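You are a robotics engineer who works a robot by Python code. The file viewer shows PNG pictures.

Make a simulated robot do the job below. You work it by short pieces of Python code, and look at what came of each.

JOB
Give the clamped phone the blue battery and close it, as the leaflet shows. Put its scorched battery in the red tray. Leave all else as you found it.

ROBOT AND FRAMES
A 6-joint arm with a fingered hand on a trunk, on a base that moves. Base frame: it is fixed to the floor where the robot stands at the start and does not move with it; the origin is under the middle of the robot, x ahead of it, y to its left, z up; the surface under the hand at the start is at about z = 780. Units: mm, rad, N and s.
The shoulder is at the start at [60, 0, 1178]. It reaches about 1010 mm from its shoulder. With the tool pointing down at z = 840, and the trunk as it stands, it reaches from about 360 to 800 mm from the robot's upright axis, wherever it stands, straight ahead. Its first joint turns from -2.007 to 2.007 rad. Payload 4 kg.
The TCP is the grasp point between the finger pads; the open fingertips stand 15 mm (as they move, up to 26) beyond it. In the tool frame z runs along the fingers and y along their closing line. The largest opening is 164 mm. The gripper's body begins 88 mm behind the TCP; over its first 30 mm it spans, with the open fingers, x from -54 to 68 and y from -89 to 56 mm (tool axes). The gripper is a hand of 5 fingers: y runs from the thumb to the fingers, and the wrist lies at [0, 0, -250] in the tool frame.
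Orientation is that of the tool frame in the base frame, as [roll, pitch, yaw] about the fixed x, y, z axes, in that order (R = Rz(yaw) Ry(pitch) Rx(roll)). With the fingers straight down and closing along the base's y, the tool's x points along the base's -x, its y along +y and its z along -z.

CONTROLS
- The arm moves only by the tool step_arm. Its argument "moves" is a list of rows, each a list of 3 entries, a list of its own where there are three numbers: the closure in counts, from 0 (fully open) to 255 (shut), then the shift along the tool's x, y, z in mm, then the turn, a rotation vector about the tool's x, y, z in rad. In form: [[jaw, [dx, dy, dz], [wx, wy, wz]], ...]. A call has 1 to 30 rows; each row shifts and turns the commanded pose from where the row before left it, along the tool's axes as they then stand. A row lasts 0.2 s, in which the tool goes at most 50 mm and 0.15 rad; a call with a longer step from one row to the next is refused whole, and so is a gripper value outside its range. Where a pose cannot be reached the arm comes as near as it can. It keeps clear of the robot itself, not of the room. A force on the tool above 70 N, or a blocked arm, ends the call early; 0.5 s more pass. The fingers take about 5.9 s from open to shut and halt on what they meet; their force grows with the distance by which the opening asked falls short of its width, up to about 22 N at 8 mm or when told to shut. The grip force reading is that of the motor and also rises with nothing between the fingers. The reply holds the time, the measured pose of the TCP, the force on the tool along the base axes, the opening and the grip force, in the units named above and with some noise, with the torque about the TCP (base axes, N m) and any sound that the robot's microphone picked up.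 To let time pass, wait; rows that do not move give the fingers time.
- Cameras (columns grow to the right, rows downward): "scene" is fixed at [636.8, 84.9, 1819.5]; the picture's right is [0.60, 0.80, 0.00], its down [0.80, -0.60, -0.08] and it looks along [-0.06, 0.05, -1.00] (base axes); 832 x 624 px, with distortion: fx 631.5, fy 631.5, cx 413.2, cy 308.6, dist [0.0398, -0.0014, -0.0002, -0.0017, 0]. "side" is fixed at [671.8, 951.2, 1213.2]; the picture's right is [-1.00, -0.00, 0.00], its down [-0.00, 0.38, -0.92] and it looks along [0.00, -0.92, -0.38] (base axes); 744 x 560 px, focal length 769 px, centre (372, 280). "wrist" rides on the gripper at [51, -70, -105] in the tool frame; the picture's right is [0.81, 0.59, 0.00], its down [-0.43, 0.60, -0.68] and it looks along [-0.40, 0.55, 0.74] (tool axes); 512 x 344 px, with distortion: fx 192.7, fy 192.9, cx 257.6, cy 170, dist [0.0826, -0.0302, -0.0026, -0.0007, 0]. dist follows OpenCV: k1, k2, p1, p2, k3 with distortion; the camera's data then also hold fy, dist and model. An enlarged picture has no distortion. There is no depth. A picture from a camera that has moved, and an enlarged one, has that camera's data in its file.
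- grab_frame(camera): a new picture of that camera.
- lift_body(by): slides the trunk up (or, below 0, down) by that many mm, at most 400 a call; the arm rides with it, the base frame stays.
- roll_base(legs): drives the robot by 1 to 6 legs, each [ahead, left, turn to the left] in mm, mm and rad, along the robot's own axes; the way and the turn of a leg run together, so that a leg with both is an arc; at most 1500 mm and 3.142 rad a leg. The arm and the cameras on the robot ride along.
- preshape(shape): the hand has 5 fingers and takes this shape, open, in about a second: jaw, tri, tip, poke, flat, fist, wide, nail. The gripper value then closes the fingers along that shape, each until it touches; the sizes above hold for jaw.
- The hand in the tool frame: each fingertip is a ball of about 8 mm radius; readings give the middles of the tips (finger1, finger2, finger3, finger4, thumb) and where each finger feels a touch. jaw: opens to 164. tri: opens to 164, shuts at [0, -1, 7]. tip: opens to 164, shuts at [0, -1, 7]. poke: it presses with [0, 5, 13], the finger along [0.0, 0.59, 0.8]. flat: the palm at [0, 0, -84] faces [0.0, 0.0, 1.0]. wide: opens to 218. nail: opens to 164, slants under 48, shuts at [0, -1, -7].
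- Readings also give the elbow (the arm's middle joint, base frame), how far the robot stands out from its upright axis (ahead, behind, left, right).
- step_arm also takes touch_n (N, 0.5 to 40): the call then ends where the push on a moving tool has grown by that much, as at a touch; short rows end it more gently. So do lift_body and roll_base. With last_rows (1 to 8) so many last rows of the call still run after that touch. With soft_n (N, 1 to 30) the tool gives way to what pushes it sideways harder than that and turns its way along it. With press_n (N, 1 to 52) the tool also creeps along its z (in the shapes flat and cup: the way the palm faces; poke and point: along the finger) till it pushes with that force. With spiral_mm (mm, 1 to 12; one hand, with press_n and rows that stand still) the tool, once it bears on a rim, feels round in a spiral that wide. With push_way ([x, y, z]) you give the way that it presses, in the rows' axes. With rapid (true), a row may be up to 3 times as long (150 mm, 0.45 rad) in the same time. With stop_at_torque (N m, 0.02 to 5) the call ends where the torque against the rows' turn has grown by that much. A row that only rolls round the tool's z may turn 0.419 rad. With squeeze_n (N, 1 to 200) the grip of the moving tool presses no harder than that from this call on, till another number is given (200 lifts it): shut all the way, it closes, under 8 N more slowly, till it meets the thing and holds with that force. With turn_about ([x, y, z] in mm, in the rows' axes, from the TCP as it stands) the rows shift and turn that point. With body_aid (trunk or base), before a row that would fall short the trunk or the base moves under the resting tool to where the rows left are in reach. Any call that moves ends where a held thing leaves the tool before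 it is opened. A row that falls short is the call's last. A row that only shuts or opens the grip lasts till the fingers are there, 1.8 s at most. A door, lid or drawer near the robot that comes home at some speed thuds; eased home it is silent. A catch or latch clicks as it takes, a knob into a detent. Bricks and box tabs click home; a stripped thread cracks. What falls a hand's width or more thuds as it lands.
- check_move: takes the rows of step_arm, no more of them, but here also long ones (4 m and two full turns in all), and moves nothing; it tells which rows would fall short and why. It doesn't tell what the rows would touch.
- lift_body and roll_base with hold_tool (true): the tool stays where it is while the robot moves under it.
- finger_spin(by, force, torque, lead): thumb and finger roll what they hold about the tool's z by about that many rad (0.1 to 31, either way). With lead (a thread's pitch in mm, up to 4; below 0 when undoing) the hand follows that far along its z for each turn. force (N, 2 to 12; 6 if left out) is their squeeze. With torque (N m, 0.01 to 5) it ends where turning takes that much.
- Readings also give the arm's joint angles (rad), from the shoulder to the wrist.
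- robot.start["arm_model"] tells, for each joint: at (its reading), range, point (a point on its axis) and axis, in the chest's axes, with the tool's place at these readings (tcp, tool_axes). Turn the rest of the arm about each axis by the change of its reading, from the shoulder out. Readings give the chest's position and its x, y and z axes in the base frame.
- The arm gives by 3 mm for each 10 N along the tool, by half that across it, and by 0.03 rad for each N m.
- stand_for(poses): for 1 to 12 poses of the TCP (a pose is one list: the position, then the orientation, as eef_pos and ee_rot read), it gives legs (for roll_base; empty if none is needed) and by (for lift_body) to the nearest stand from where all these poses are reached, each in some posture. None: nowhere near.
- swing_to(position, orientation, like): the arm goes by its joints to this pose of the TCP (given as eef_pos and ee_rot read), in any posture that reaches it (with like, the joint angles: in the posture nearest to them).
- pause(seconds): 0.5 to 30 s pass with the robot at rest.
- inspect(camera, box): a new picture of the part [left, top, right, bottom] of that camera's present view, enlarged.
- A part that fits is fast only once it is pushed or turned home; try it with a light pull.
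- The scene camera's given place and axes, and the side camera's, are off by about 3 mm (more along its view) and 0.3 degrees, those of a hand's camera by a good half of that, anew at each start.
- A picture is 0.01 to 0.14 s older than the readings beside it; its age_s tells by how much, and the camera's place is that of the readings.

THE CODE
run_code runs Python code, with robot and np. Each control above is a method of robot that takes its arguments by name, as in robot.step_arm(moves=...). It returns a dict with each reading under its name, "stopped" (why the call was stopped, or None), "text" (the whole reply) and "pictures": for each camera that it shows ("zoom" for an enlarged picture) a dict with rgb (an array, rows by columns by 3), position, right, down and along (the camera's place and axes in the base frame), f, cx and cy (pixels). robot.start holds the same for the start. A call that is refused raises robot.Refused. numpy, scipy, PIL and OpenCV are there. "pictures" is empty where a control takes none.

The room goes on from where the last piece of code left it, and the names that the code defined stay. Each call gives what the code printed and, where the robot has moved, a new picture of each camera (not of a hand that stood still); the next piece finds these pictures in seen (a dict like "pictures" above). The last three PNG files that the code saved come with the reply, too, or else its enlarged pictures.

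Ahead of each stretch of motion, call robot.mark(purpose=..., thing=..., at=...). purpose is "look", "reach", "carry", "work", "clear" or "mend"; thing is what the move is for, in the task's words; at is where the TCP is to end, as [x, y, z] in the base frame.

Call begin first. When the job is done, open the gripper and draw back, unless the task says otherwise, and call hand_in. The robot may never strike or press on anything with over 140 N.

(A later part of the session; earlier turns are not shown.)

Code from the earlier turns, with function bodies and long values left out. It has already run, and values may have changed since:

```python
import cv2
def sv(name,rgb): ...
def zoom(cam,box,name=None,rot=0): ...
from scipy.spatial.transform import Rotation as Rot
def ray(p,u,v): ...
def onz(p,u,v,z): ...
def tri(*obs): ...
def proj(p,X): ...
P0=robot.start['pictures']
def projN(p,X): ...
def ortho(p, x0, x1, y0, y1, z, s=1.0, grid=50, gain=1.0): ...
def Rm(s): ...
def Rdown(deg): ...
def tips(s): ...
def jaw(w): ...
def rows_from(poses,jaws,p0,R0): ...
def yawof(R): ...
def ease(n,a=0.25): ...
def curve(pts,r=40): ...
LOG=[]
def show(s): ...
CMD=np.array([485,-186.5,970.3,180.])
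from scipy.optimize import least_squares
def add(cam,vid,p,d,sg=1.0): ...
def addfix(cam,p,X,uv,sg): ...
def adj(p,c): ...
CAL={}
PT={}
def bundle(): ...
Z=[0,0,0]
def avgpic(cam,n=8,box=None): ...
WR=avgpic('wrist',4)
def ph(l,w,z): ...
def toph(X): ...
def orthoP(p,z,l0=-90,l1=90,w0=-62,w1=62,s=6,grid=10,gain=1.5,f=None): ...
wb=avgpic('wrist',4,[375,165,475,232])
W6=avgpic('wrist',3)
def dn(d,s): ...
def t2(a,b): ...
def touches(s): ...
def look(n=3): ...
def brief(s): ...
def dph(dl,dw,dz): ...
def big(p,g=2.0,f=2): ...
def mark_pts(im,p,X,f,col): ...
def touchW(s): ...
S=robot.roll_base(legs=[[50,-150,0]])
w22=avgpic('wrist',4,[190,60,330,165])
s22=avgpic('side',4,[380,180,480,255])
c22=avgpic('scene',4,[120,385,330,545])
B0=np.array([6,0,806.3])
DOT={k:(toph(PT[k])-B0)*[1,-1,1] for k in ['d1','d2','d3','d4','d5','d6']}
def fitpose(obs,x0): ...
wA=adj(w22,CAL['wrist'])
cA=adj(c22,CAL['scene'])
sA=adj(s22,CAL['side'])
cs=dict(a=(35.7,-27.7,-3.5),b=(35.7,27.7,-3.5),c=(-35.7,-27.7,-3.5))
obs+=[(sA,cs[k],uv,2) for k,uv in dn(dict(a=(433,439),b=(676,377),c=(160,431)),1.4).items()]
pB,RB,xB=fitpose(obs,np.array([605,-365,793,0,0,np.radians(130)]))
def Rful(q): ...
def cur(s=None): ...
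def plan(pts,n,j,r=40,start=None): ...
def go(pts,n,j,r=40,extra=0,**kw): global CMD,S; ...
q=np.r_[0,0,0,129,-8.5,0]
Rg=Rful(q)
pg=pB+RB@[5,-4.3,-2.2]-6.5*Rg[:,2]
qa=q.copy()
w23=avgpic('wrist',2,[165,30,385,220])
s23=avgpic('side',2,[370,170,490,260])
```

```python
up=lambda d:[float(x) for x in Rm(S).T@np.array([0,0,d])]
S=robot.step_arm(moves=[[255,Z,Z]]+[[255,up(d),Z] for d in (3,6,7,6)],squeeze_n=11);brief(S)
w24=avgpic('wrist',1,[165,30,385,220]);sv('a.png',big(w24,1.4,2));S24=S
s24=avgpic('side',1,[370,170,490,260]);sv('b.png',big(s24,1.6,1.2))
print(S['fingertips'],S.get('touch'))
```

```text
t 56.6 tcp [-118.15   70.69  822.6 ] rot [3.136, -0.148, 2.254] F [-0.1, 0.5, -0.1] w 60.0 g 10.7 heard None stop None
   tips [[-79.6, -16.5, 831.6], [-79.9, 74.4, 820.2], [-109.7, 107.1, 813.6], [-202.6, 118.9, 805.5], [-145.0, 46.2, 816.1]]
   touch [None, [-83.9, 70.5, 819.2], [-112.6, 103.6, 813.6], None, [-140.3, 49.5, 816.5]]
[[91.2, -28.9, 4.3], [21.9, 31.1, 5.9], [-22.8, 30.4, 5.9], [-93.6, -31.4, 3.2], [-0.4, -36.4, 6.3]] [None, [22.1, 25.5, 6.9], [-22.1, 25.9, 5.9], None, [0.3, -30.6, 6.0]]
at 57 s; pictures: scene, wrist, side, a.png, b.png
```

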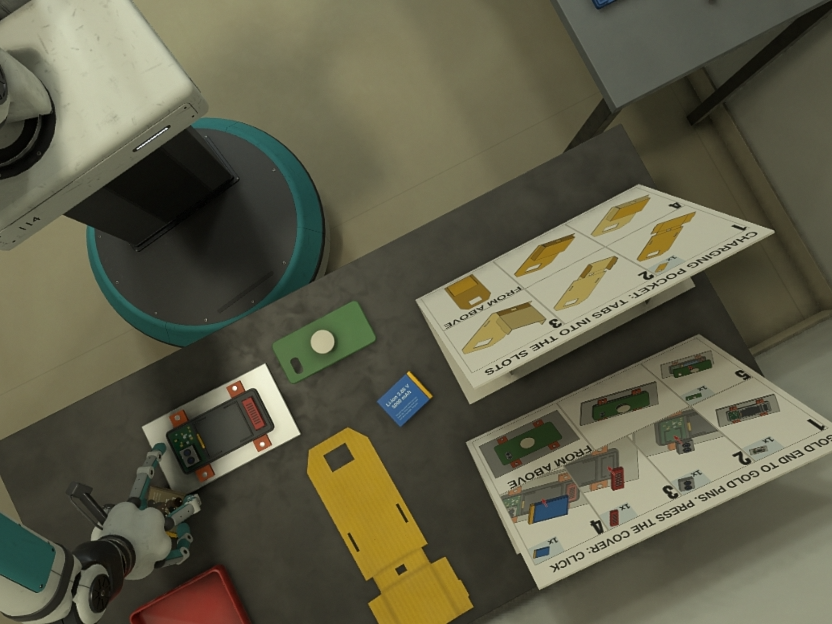

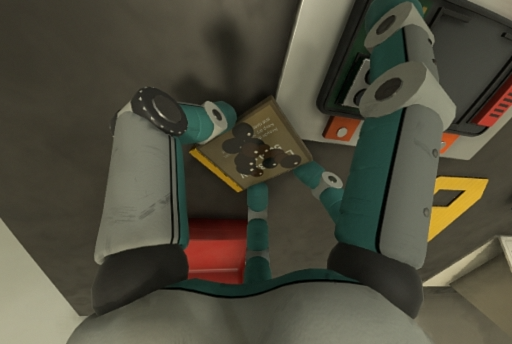

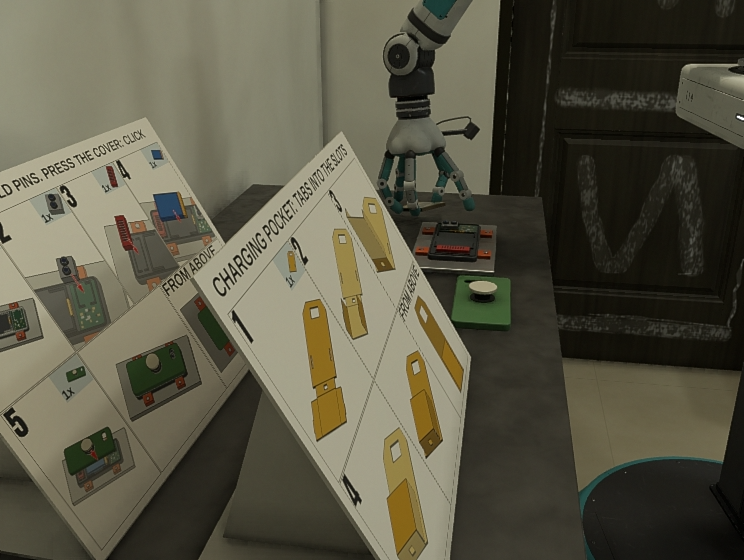

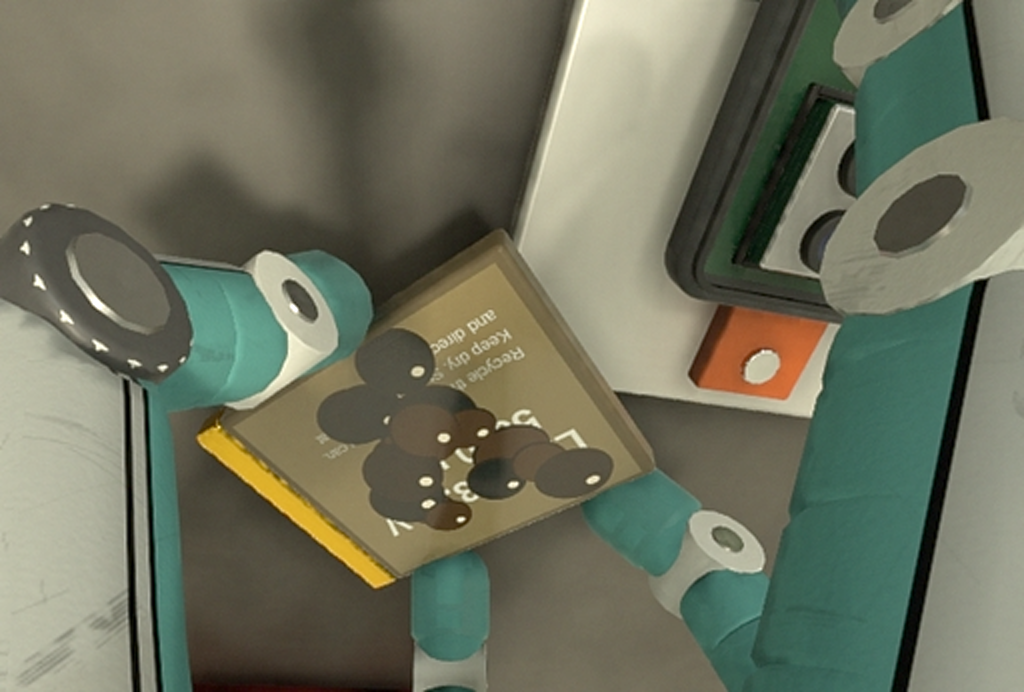

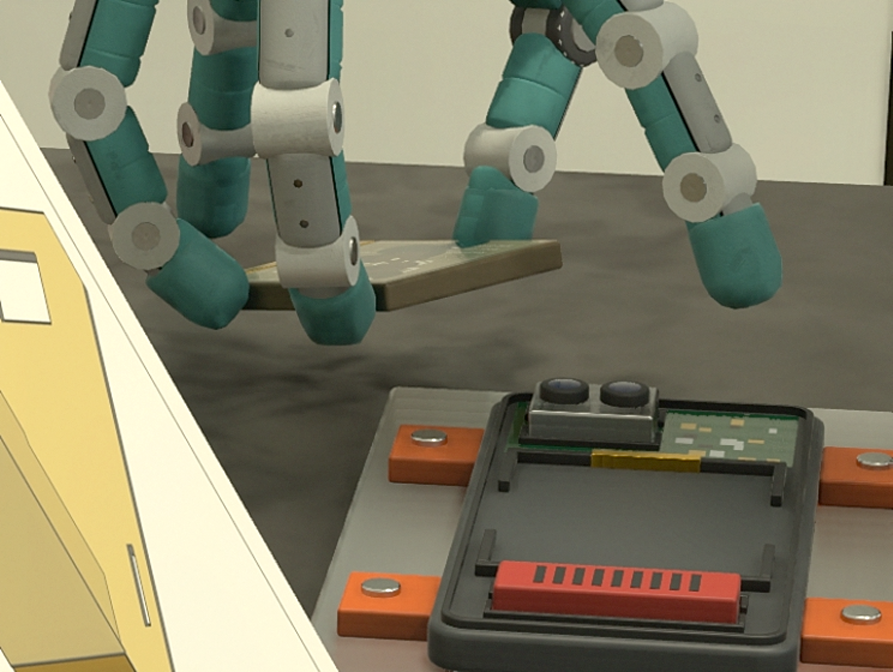

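```python
robot.mark(purpose='carry',thing="scorched battery",at=[754,-420,799])
c=cur()
pts=[[c[0]+3,c[1]-2,852,131,-4,0],[754,-420,852,171,0,0],[754,-420,808,171,0,0]]
rows=plan(pts,14,255,r=25);print(max(np.linalg.norm(r[2]) for r in rows));print(robot.check_move(moves=rows)['text'])
go(pts,14,255,r=25)
if not S['stopped']:
    go([[754,-420,796,171,0,0]],5,255,touch_n=2)
w25=avgpic('wrist',1);sv('a.png',big(w25,1.4,2))
```

```text
0.08247810416716862
every row is in reach
fingertips at the last pose, as now bent (base frame): [[659.0, -436.0, 803.0], [737.0, -387.0, 801.0], [780.0, -394.0, 800.0], [842.0, -467.0, 803.0], [748.0, -457.0, 801.0]]
cur [ 753.6  -422.4   804.7   171.03   -0.06    0.15]
t 59.9 tcp [-162.95  240.28  804.7 ] rot [-3.139, -0.001, 2.985] F [-0.6, -0.1, 0.0] w 60.2 g 11.3 heard None stop None
   tips [[-192.6, 151.9, 799.9], [-132.8, 218.0, 798.8], [-133.0, 262.0, 798.9], [-192.5, 330.5, 799.5], [-199.6, 241.1, 799.2]]
   touch [None, [-138.5, 218.1, 798.0], [-139.1, 262.7, 798.2], None, [-194.8, 240.6, 798.6]]
cur [ 754.2  -419.    799.4   171.03   -0.06    0.03]
t 61.5 tcp [-159.5   240.32  799.4 ] rot [-3.141, -0.001, 2.985] F [0.7, 0.2, -0.2] w 60.1 g 10.9 heard None stop stopped in row 5: the force on the tool changed by as much as was asked; the commanded pose now lies on the row's line, as far along as the tool got
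   tips [[-189.2, 151.9, 794.5], [-129.4, 218.0, 793.6], [-129.5, 262.0, 793.7], [-189.0, 330.5, 794.1], [-196.1, 241.1, 793.8]]
   touch [None, [-134.1, 218.8, 792.5], [-134.8, 261.4, 792.3], None, [-192.1, 241.1, 794.0]]
at 61 s; pictures: scene, wrist, side, a.png
```

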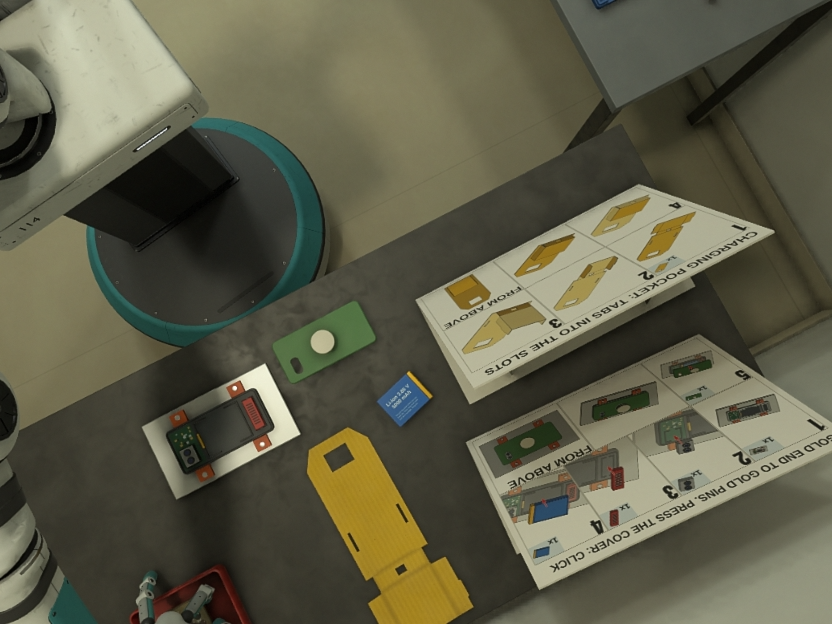

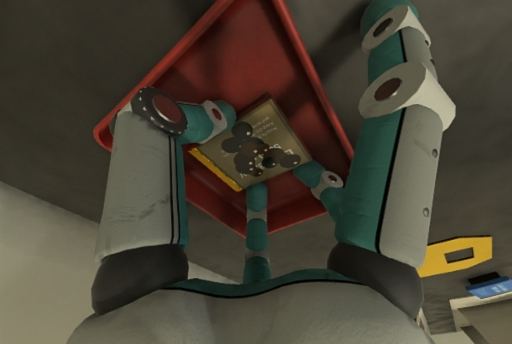

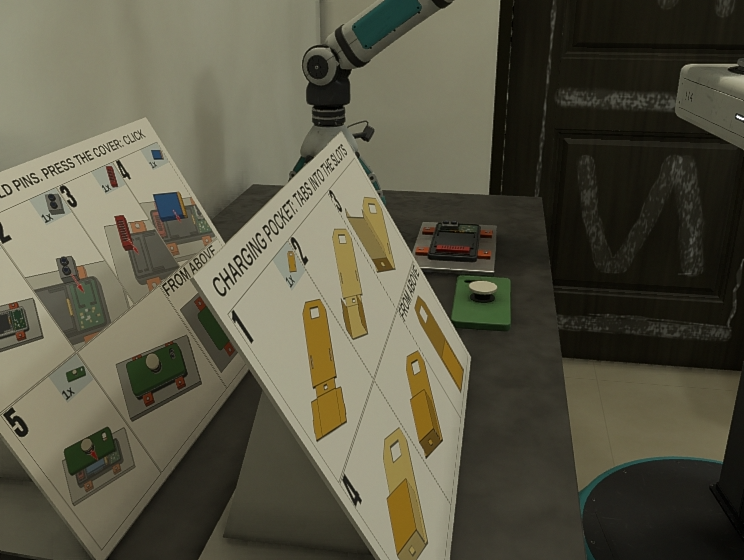

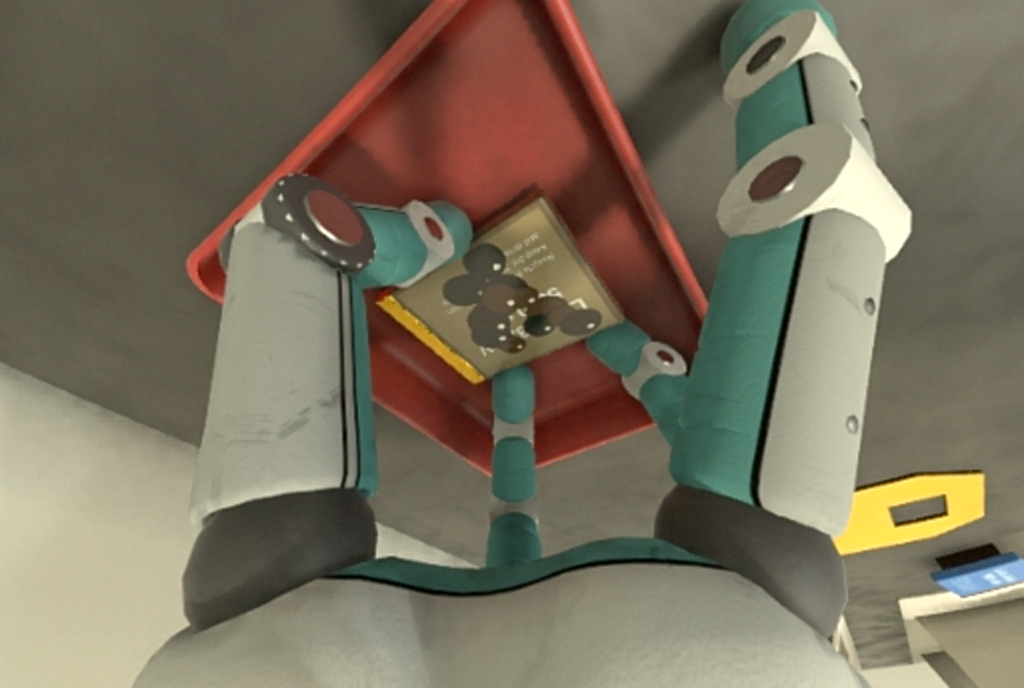

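```python
c26=avgpic('scene',6,[155,378,290,480]);c26A=adj(c26,CAL['scene'])
sv('a.png',orthoP(c26A,802.3,-45,60,-45,45,9,5,2.0))
s26=avgpic('side',6,[405,205,505,280])
cc26=avgpic('scene',4,[260,290,395,392])
cb=avgpic('scene',4,[350,355,460,438]);cbA=adj(cb,CAL['scene'])
wbA=adj(wb,CAL['wrist'])
print('gold outer corner',tri((cbA,623,312),(wbA,875/2,403/2)),'blue corner',tri((cbA,600,336),(wbA,788/2,440/2)))
print('V tip',tri((cbA,444,244),(wbA,490/2,354/2)), 'can.',tri((cbA,506,315),(wbA,580/2,441/2)))
SC=adj(P0['scene'],CAL['scene']);SD=adj(P0['side'],CAL['side'])
print('leaflet top corner',tri((SC,473,392),(SD,342,132)),'bottom',tri((SC,416,299),(SD,471,356)),onz(SC,416,299,785),'base',onz(SC,470,403,783))
print('leaflet2 top corner',tri((SC,539,589),(SD,147,118)),onz(SC,466,441,785))
w26=avgpic('wrist',4,[410,235,512,344]);sv('b.png',big(w26,1.5,2))
sv('c.png',np.vstack([big(W6,1.3,2)[200:600],big(WR,1.3,2)[250:688]]))
```

```text
gold outer corner (array([702.57,  80.26, 798.12]), [0.25, 0.25]) blue corner (array([703.69,  73.34, 798.01]), [0.27, 0.27])
V tip (array([668.3 ,  58.15, 798.9 ]), [0.07, 0.07]) can. (array([688.16,  59.86, 798.94]), [0.07, 0.07])
leaflet top corner (array([ 710.21,  124.4 , 1043.12]), [2.1, 2.1]) bottom (array([560.66, 153.74, 787.73]), [0.16, 0.16]) [560.31 153.93 785.  ] base [749.  122.4 783. ]
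leaflet2 top corner (array([ 940.46,   46.7 , 1043.99]), [1.68, 1.68]) [793.22  80.34 785.  ]
at 61 s; pictures: a.png, b.png, c.png
```

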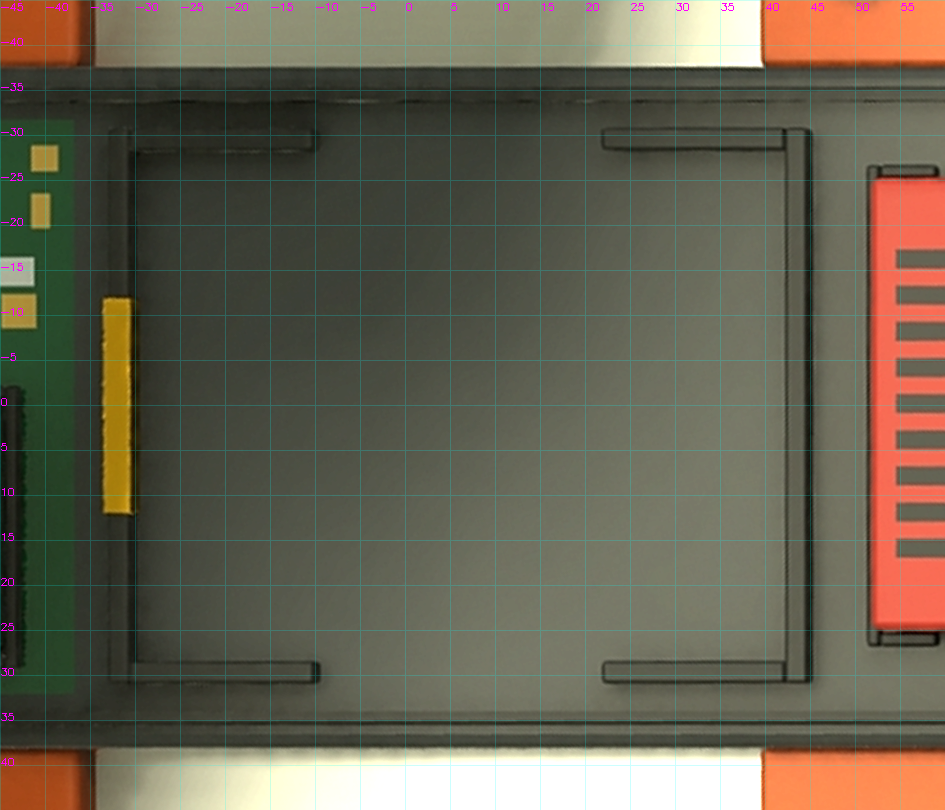

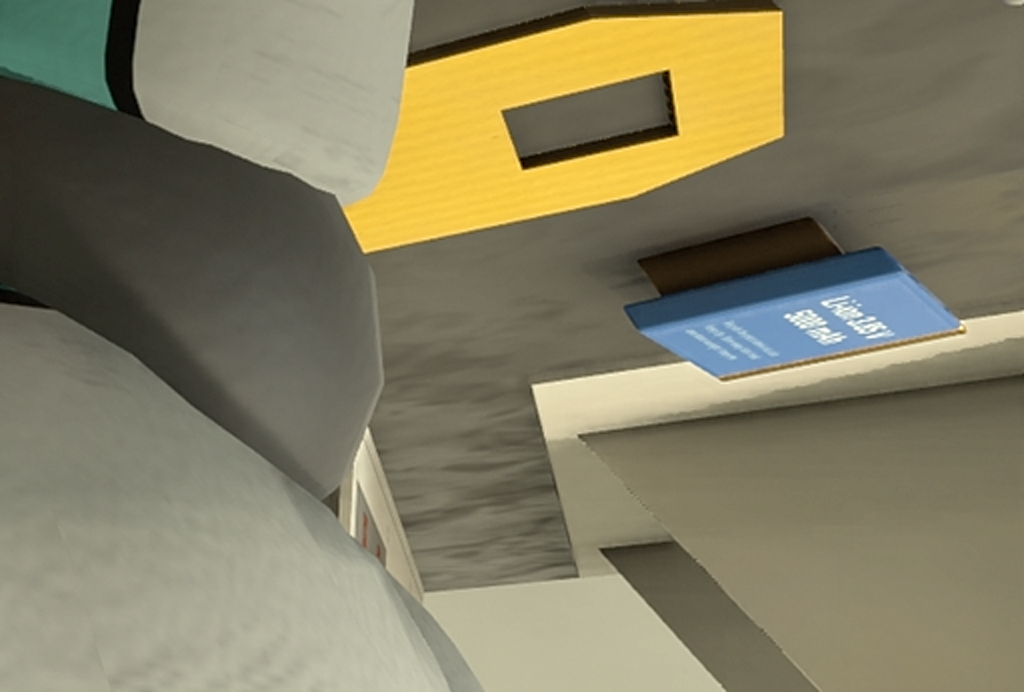

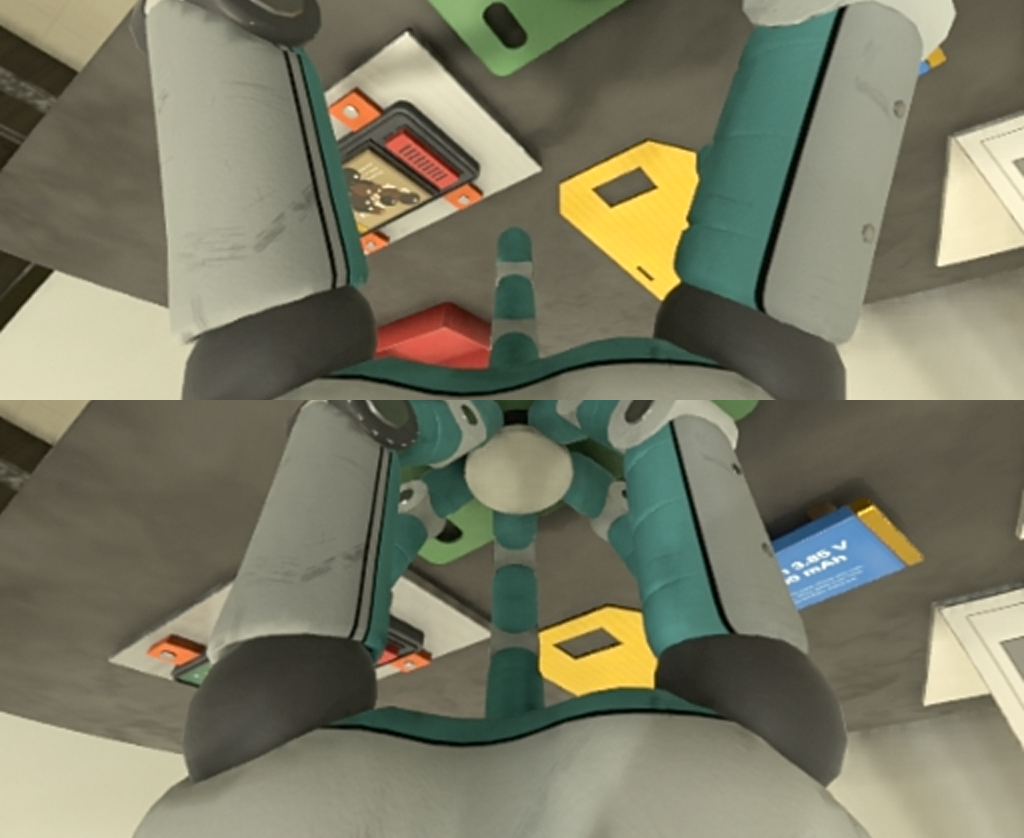

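```python
w26A=adj(w26,CAL['wrist'])
for nm,uv in dict(basecorner=(532,385),gusset_far=(579,435),gusset_near=(1020,378),gusset2=(600,548)).items(): print(nm,onz(w26A,uv[0]/2,uv[1]/2,783),onz(w26A,uv[0]/2,uv[1]/2,785))
cs=np.array([onz(cbA,*uv,798.5) for uv in [(202,351),(381,543),(625,312),(447,120)]]);print(cs)
BC=cs.mean(0);d=(cs[0]+cs[1]-cs[2]-cs[3])/2;BA=np.arctan2(d[1],d[0]);print(BC,np.degrees(BA)%360,np.linalg.norm(d),np.linalg.norm(cs[0]-cs[1]))
bL=np.array([np.cos(BA),np.sin(BA),0]);bW=np.array([np.sin(BA),-np.cos(BA),0])
def bf(l,w,z): return np.r_[BC[:2],z]+l*bL+w*bW
sv('a.png',orthoP(cbA,798.8,-45,45,-40,40,9,4,1.5,f=bf))
z=zoom('scene',[420,280,600,415],'b.png')
z=zoom('side',[170,330,420,560],'c.png')
print(onz(SD,224,537,784))
```

```text
basecorner [749.98 116.6  783.  ] [749.04 106.8  785.  ]
gusset_far [753.16 200.   783.  ] [752.17 188.84 785.  ]
gusset_near [633.12 222.12 783.  ] [634.09 210.6  785.  ]
gusset2 [792.65 441.41 783.  ] [791.02 426.31 785.  ]
[[655.58   3.66 798.5 ]
 [710.57   9.95 798.5 ]
 [702.83  80.36 798.5 ]
 [647.71  74.44 798.5 ]]
[679.17  42.1  798.5 ] 276.3113849859355 71.02332881746166 55.35604602630853
[793.91 455.27 784.  ]
at 61 s; pictures: a.png, b.png, c.png
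```

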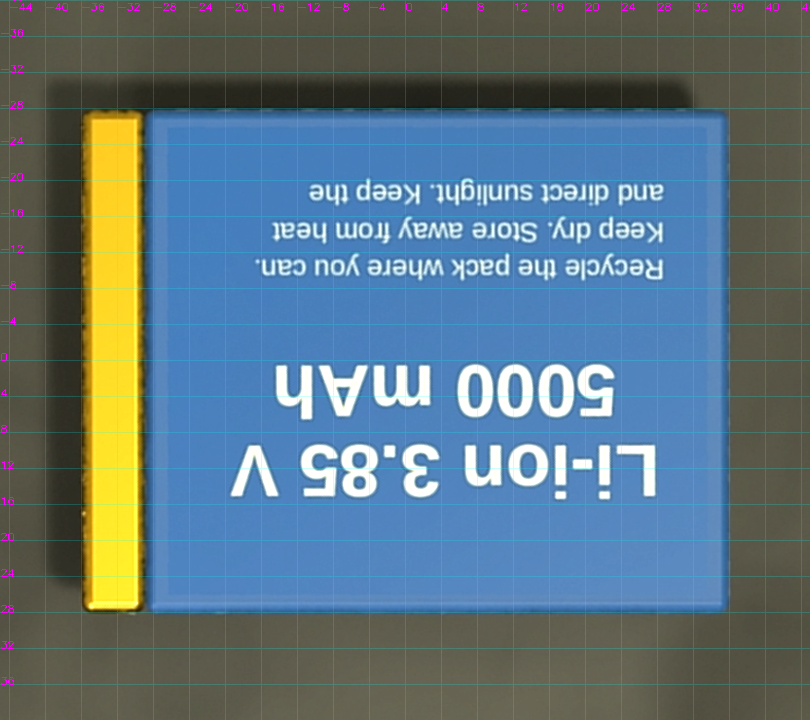

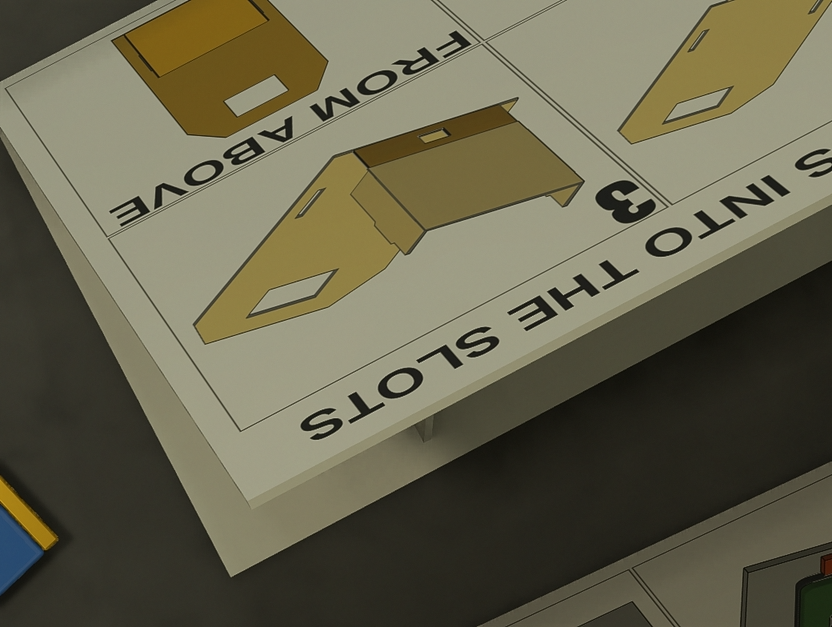

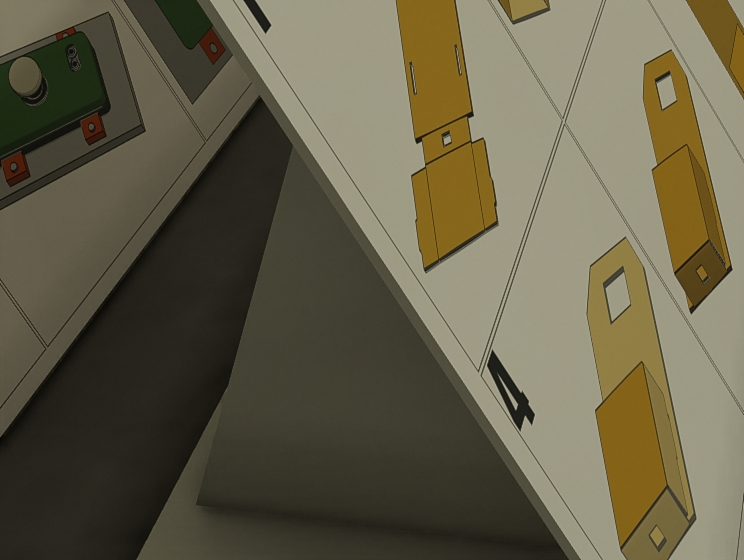

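```python
qb=np.r_[0,0,0,276.3,3.9,0];Rg=Rful(qb)
qb[:3]=bf(6,3.3,799.8)-6.1*Rg[:,2];print(qb)
c=cur()
qh=qb.copy();qh[2]+=22
pts=[[c[0],c[1],868,173,0,0],[690,-110,868,272,3.5,0],[qh[0],qh[1]-8,842,276.3,3.9,0],qh]
rows=plan(pts,22,jaw(73),r=22);print(max(np.linalg.norm(r[2]) for r in rows),max(np.linalg.norm(r[1]) for r in rows))
ck=robot.check_move(moves=rows)['text'];print(ck)
if ck.startswith('every row'):
    robot.mark(purpose='clear',thing="scorched battery",at=[float(c[0]),float(c[1]),860])
    S=robot.step_arm(moves=[[jaw(73),Z,Z]]);brief(S)
    wt=avgpic('wrist',1);sv('a.png',big(wt,1.4,1.5))
    robot.mark(purpose='reach',thing="blue battery",at=[float(x) for x in qb[:3]])
    go(pts,22,jaw(73),r=22);print(S['joint angles'])
    w27=avgpic('wrist',4,[165,30,385,220]);sv('b.png',big(w27,1.4,2));S27=S
```

```text
[676.6   35.36 805.89 276.3    3.9    0.  ]
0.14120857024944813 46.9925329410227
would fall short: row 15, 16 (row 15: joint 6 at its end (1 is at the shoulder); short by 7.0 mm and 0.07 rad; the last pose is in reach with the trunk moved by -200.0 mm; with body_aid the robot looks for a place from which the rows are in reach)
fingertips at the last pose, as now bent (base frame): [[716.0, -50.0, 818.0], [650.0, 10.0, 822.0], [646.0, 54.0, 825.0], [698.0, 127.0, 831.0], [715.0, 39.0, 823.0]]
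at 61 s; pictures: scene, wrist, side
```

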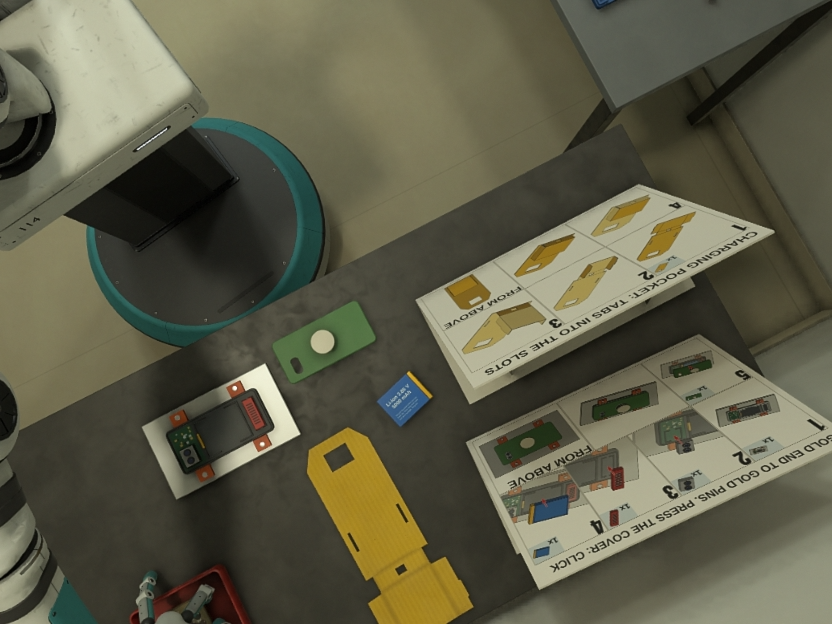

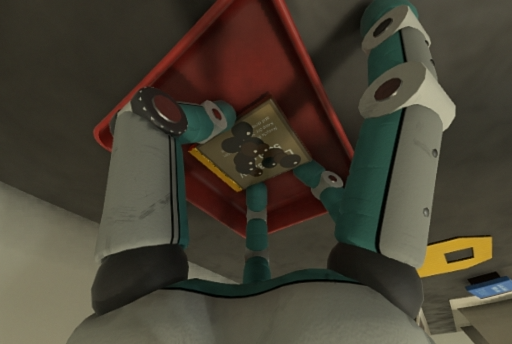

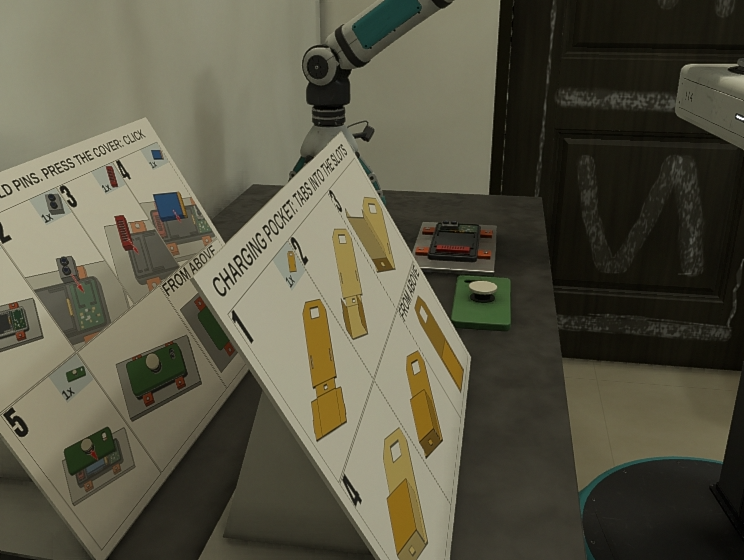

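```python
LB=np.array([560.7,153.7,787.]);LT=np.array([710.2,124.4,1043.])
eu=(LT-LB)/np.linalg.norm(LT-LB);ev=np.cross([0,0,1],eu);ev/=np.linalg.norm(ev);en=np.cross(eu,ev)
def dleaf(X):
    d=X-LB;u,v,n=d@eu,d@ev,d@en
    return np.linalg.norm([max(-u,u-298,0),max(-v,0),max(n,-8-n,0)])
def clear(rows):
    p=np.array(S['eef_pos']);R=Rm(S);out=[]
    balls=[(np.array([sx*43,-14,-88])*(1-t)+np.array([sx*113,-37,-11])*t,16) for t in np.linspace(0,1,6) for sx in(1,-1)]+[(np.array([0,0,z]),58) for z in (-100,-150,-200,-250)]+[(np.array([56,-77,-112]),25)]+[(np.array([sx*35,48,-45]),16) for sx in (1,-1)]
    for j,d,w in rows:
        p=p+R@d;R=R@Rot.from_rotvec(w).as_matrix();out.append(min(dleaf(p+R@b)-r for b,r in balls))
    return np.round(out)
pts=[[c[0],c[1],868,173,0,0],[690,-80,866,256,3.5,0],[qh[0],qh[1]-4,842,275.3,3.9,0],qh]
rows=plan(pts,22,jaw(73),r=22);print(clear(rows))
print(robot.check_move(moves=plan(pts+[qb],26,jaw(73),r=22))['text'])
ck=robot.check_move(moves=rows)['text'];print(ck)
if ck.startswith('every row') and clear(rows).min()>15:
    robot.mark(purpose='clear',thing="scorched battery",at=[float(c[0]),float(c[1]),860])
    S=robot.step_arm(moves=[[jaw(73),Z,Z]]);brief(S)
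    wt=avgpic('wrist',1);sv('a.png',big(wt,1.4,1.5))
    robot.mark(purpose='reach',thing="blue battery",at=[float(x) for x in qb[:3]])
    go(pts,22,jaw(73),r=22);print(S['joint angles'])
    w27=avgpic('wrist',4,[165,30,385,220]);sv('b.png',big(w27,1.4,2));S27=S
```

```text
[485. 486. 485. 483. 462. 433. 405. 377. 348. 318. 289. 262. 235. 209. 183. 146. 108.  79.  59.  47.  46.  47.]
every row is in reach
fingertips at the last pose, as now bent (base frame): [[716.0, -50.0, 796.0], [651.0, 10.0, 800.0], [646.0, 54.0, 803.0], [698.0, 128.0, 809.0], [715.0, 39.0, 802.0]]
every row is in reach
fingertips at the last pose, as now bent (base frame): [[716.0, -50.0, 818.0], [651.0, 10.0, 821.0], [646.0, 54.0, 825.0], [698.0, 128.0, 830.0], [715.0, 39.0, 823.0]]
t 63.0 tcp [-161.36  240.12  799.9 ] rot [-3.141, -0.001, 2.985] F [0.08, 0.11, 1.1] w 74.7 g 0.0 heard None stop None
   tips [[-198.9, 129.9, 808.0], [-124.2, 212.7, 792.6], [-124.2, 266.9, 792.7], [-196.3, 349.5, 807.8], [-207.1, 239.6, 794.8]]
   touch [None, [-124.5, 214.4, 784.0], [-123.7, 265.6, 784.1], None, None]
cur [679.3   39.3  828.7  275.32   2.81   0.03]
t 68.0 tcp [280.41  91.57 828.7 ] rot [-3.141, 0.049, -1.478] F [0.7, -0.3, -1.0] w 73.9 g 0.1 heard None stop None
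   tips [[179.6, 154.5, 834.2], [245.1, 62.2, 820.1], [297.9, 50.0, 823.2], [396.5, 98.1, 845.2], [291.4, 135.9, 823.6]]
   touch []
[-0.276, 0.915, 0.0, 1.524, 0.077, 0.693, -3.016]
at 68 s; pictures: scene, wrist, side, a.png, b.png
```

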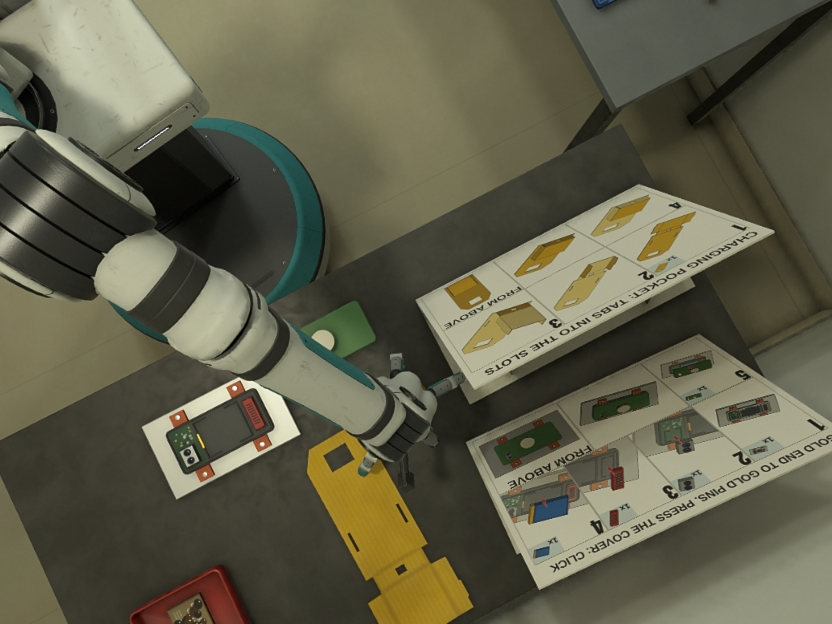

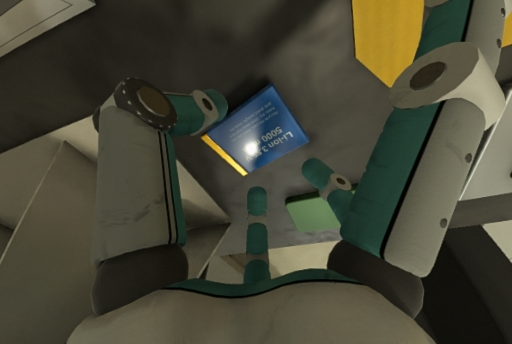

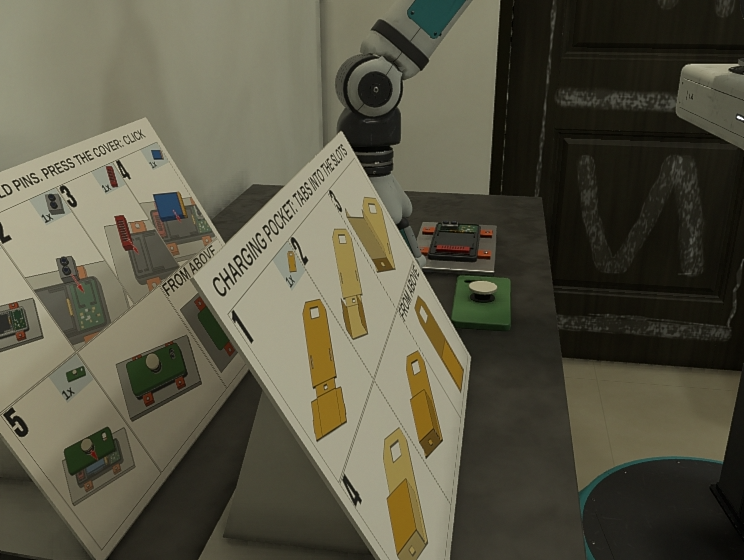

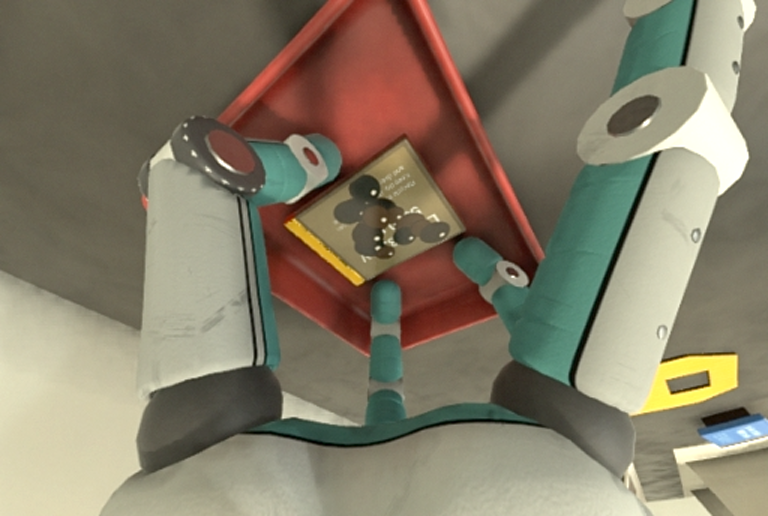

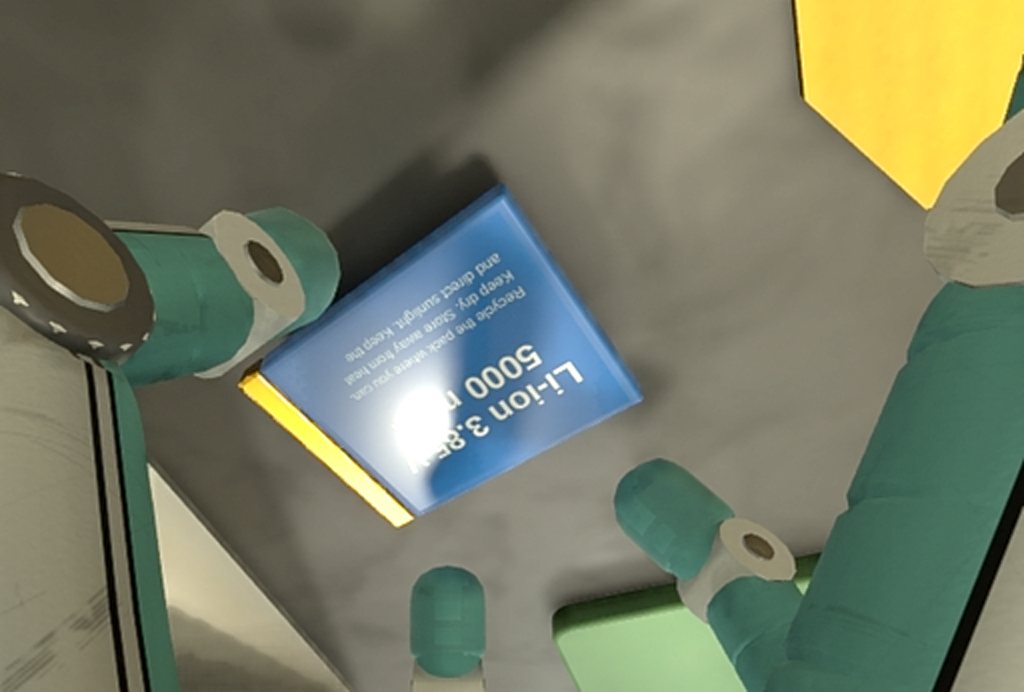

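```python
import re,json
def cmdpose(n=10):
    # commanded pose, from check_move's fingertips (nothing moves)
    rng=np.random.default_rng(0);A=[];B=[];T=np.array(S['fingertips'])
    for i in range(n):
        d=rng.uniform(-1,1,3)*[25,25,25];t=robot.check_move(moves=[[128,[float(x) for x in d],Z]])['text']
        X=np.array(json.loads(re.search(r'\(base frame\): (\[\[.*\]\])',t).group(1)));A+=list(T+d);B+=list(X)
    A=np.array(A);B=np.array(B);r,e=Rot.align_vectors(B-B.mean(0),A-A.mean(0));p=B.mean(0)-r.apply(A.mean(0))
    return cur(dict(eef_pos=p,ee_rot=r.as_euler('xyz'))),e/np.sqrt(len(A))
print(cmdpose(),cur())
def gray(p): return cv2.cvtColor(np.asarray(p['rgb']).astype(np.uint8),cv2.COLOR_RGB2GRAY).astype(np.float32)
def patch(p,g,o,R,X,h,s=8):
    a=np.arange(-h*s,h*s+1)/s;U,V=np.meshgrid(a,a);Pn=o+(np.array(X)+np.stack([U,V,0*U],-1))@R.T
    uv=projN(p,Pn).reshape(*U.shape,2).astype(np.float32)
    im=cv2.remap(g,uv[...,0],uv[...,1],cv2.INTER_CUBIC,borderMode=cv2.BORDER_REPLICATE)
    return cv2.GaussianBlur(im,(0,0),0.3*s)-cv2.GaussianBlur(im,(0,0),1.2*s)
def matches(ref,p,o,R,srch=3,thr=0.6,s=8):
    pr,oR,RR,feats=ref;gr=gray(pr);g=gray(p);out=[]
    for X,h in feats:
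        T=patch(pr,gr,oR,RR,X,h+3,s)[3*s:-3*s,3*s:-3*s];I=patch(p,g,o,R,X,h+srch+3,s)[3*s:-3*s,3*s:-3*s]
        M=cv2.matchTemplate(I,T,cv2.TM_CCOEFF_NORMED);_,m,_,(x,y)=cv2.minMaxLoc(M)
        if m<thr or not(0<x<M.shape[1]-1 and 0<y<M.shape[0]-1): continue
        sub=lambda a,b,c:0.5*(a-c)/(a-2*b+c)
        dx=(x+sub(*M[y,x-1:x+2]))/s-srch;dy=(y+sub(*M[y-1:y+2,x]))/s-srch
        out.append((np.array(X,float),projN(p,o+R@(np.array(X)+[dx,dy,0]))[0],m))
    return out
def track(ref,ps,o,R,rs=(0.05,0.05,0.05),ts=(10,10,10),thr=0.6,verb=True):
    ps=ps if isinstance(ps,list) else [ps];o0,R0=np.array(o,float),R;x=np.zeros(6)
    for it,sr in enumerate((4,2,1)):
        ms=[(p,)+m for p in ps for m in matches(ref,p,o,R,sr,thr)]
        def res(x):
            Rx=R0@Rot.from_rotvec(x[3:]).as_matrix()
            return np.concatenate([(projN(p,o0+x[:3]+Rx@X)[0]-uv)/0.3 for p,X,uv,m in ms]+[x[3:]/rs,x[:3]/ts])
        sl=least_squares(res,x,loss='soft_l1',x_scale=[1,1,1,.02,.02,.02]);x=sl.x;o=o0+x[:3];R=R0@Rot.from_rotvec(x[3:]).as_matrix()
    if verb: print('  n',len(ms),'rms px',round(float(np.sqrt(np.mean(sl.fun[:-6]**2))*0.3),2),'sd',np.sqrt(np.diag(np.linalg.inv(sl.jac.T@sl.jac)))*[1,1,1,57,57,57])
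    return o,R
Rz=lambda a:Rot.from_euler('z',a).as_matrix()
BF=[((l,y,0),4) for l in (-10,-2,6,14,22,27) for y in (17,11)]+[((l,y,0),5) for l in (-16,-9,-2,5,12,19,25) for y in (-4,-12)]
BREF=(cbA,bf(0.05,0.15,798.8),Rz(BA),BF)
oB,RBl=track(BREF,adj(w27,CAL['wrist']),BREF[1],BREF[2]);print(oB,Rot.from_matrix(RBl).as_euler('xyz',degrees=True))
oB,RBl=track(BREF,adj(w27,CAL['wrist']),BREF[1],BREF[2],rs=(.003,.003,.05));print(oB,Rot.from_matrix(RBl).as_euler('xyz',degrees=True),BREF[1])
print([RBl.T@(X-oB) for X in tips(S)])
```

```text
(array([678.46,  36.99, 828.26, 276.3 ,   3.8 ,  -0.38]), np.float64(0.8493901301263612)) [679.3   39.3  828.7  275.32   2.81   0.03]
  n 24 rms px 0.05 sd [0.16 0.1  0.27 0.28 0.28 0.12]
[678.74  42.99 799.03] [  0.09   0.14 -83.79]
  n 24 rms px 0.05 sd [0.13 0.09 0.23 0.15 0.15 0.1 ]
[678.74  42.98 799.03] [  0.02   0.04 -83.76] [679.03  42.03 798.8 ]
[array([117.75,  33.63,  35.2 ]), array([ 29.81, -37.66,  21.06]), array([-24.37, -35.19,  24.19]), array([-106.35,   37.74,   46.04]), array([ 5.09, 45.85, 24.54])]
at 68 s; pictures: scene, wrist, side
```

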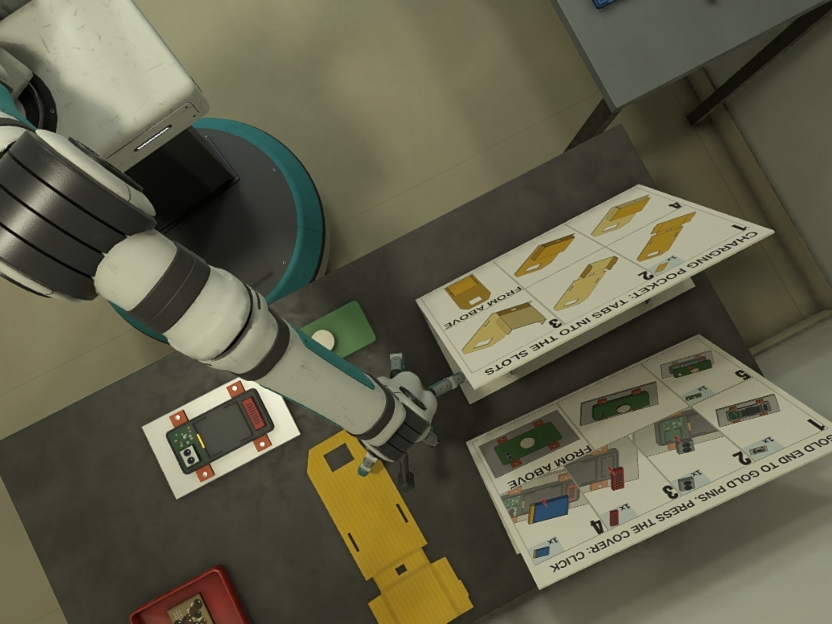

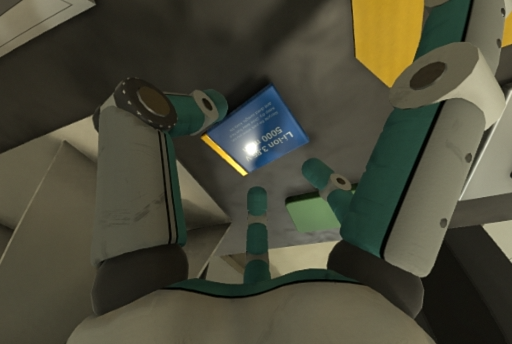

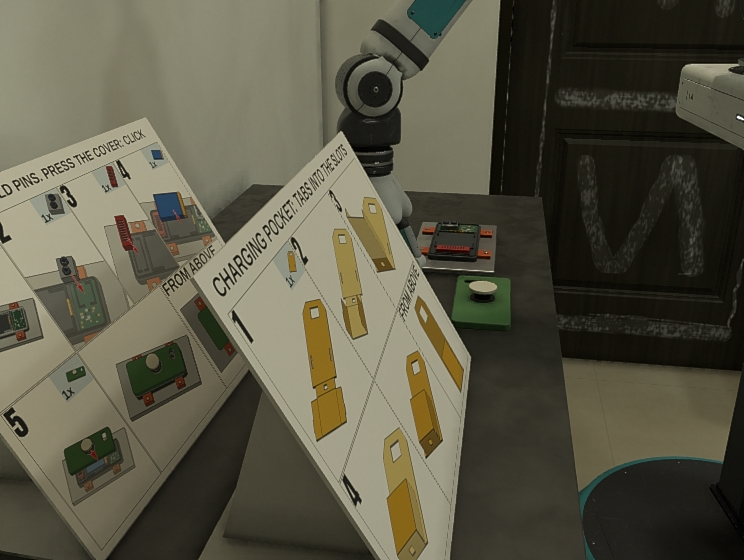

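```python
def go(pts,n,j,r=40,extra=0,**kw):
    global CMD,S
    st=cmdpose(8)[0]
    rows=plan(pts,n,j,r,start=st); rows+= [[rows[-1][0],[0,0,0],[0,0,0]]]*extra
    S=robot.step_arm(moves=rows,**kw);LOG.append(S)
    CMD=np.r_[pts[-1],np.zeros(6-len(pts[-1]))]
    print('cmd',CMD,'\ncur',cur());brief(S);return S
qb=np.r_[0,0,0,274.4,3.6,0];Rg=Rful(qb)
qb[:3]=oB+RBl@[6,-3.3,0.5]-6.1*Rg[:,2]
robot.mark(purpose='reach',thing="blue battery",at=[float(x) for x in qb[:3]])
go([qb+[0,0,10,0,0,0],qb],5,jaw(73),r=5,extra=1)
w28=avgpic('wrist',2,[165,30,385,220]);sv('b.png',big(w28,1.4,2))
oB2,RB2=track(BREF,adj(w28,CAL['wrist']),oB,RBl);print(oB2,Rot.from_matrix(RB2).as_euler('xyz',degrees=True))
print([RB2.T@(X-oB2) for X in tips(S)],RB2.T@(np.array(S['eef_pos'])-oB2))
```

```text
cmd [676.14  36.28 805.61 274.4    3.6    0.  ] 
cur [676.    37.1  804.8  273.94   3.21   0.32]
t 69.9 tcp [277.7   88.68 804.8 ] rot [-3.136, 0.056, -1.502] F [0.1, 0.8, -0.5] w 73.9 g 0.1 heard None stop None
   tips [[175.4, 149.2, 809.6], [243.2, 58.5, 795.8], [296.3, 47.5, 799.3], [393.5, 98.0, 822.2], [287.6, 133.3, 799.9]]
   touch []
  n 26 rms px 0.03 sd [0.13 0.1  0.2  0.22 0.21 0.09]
[677.17  42.81 798.46] [  0.08   0.13 -83.77]
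[array([120.39,  28.91,  11.42]), array([ 30.68, -40.18,  -2.55]), array([-23.4 , -36.42,   0.87]), array([-103.49,   38.36,   23.47]), array([ 8.  , 43.88,  1.41])] [ 5.54 -1.78  6.36]
at 70 s; pictures: scene, wrist, side, b.png
```

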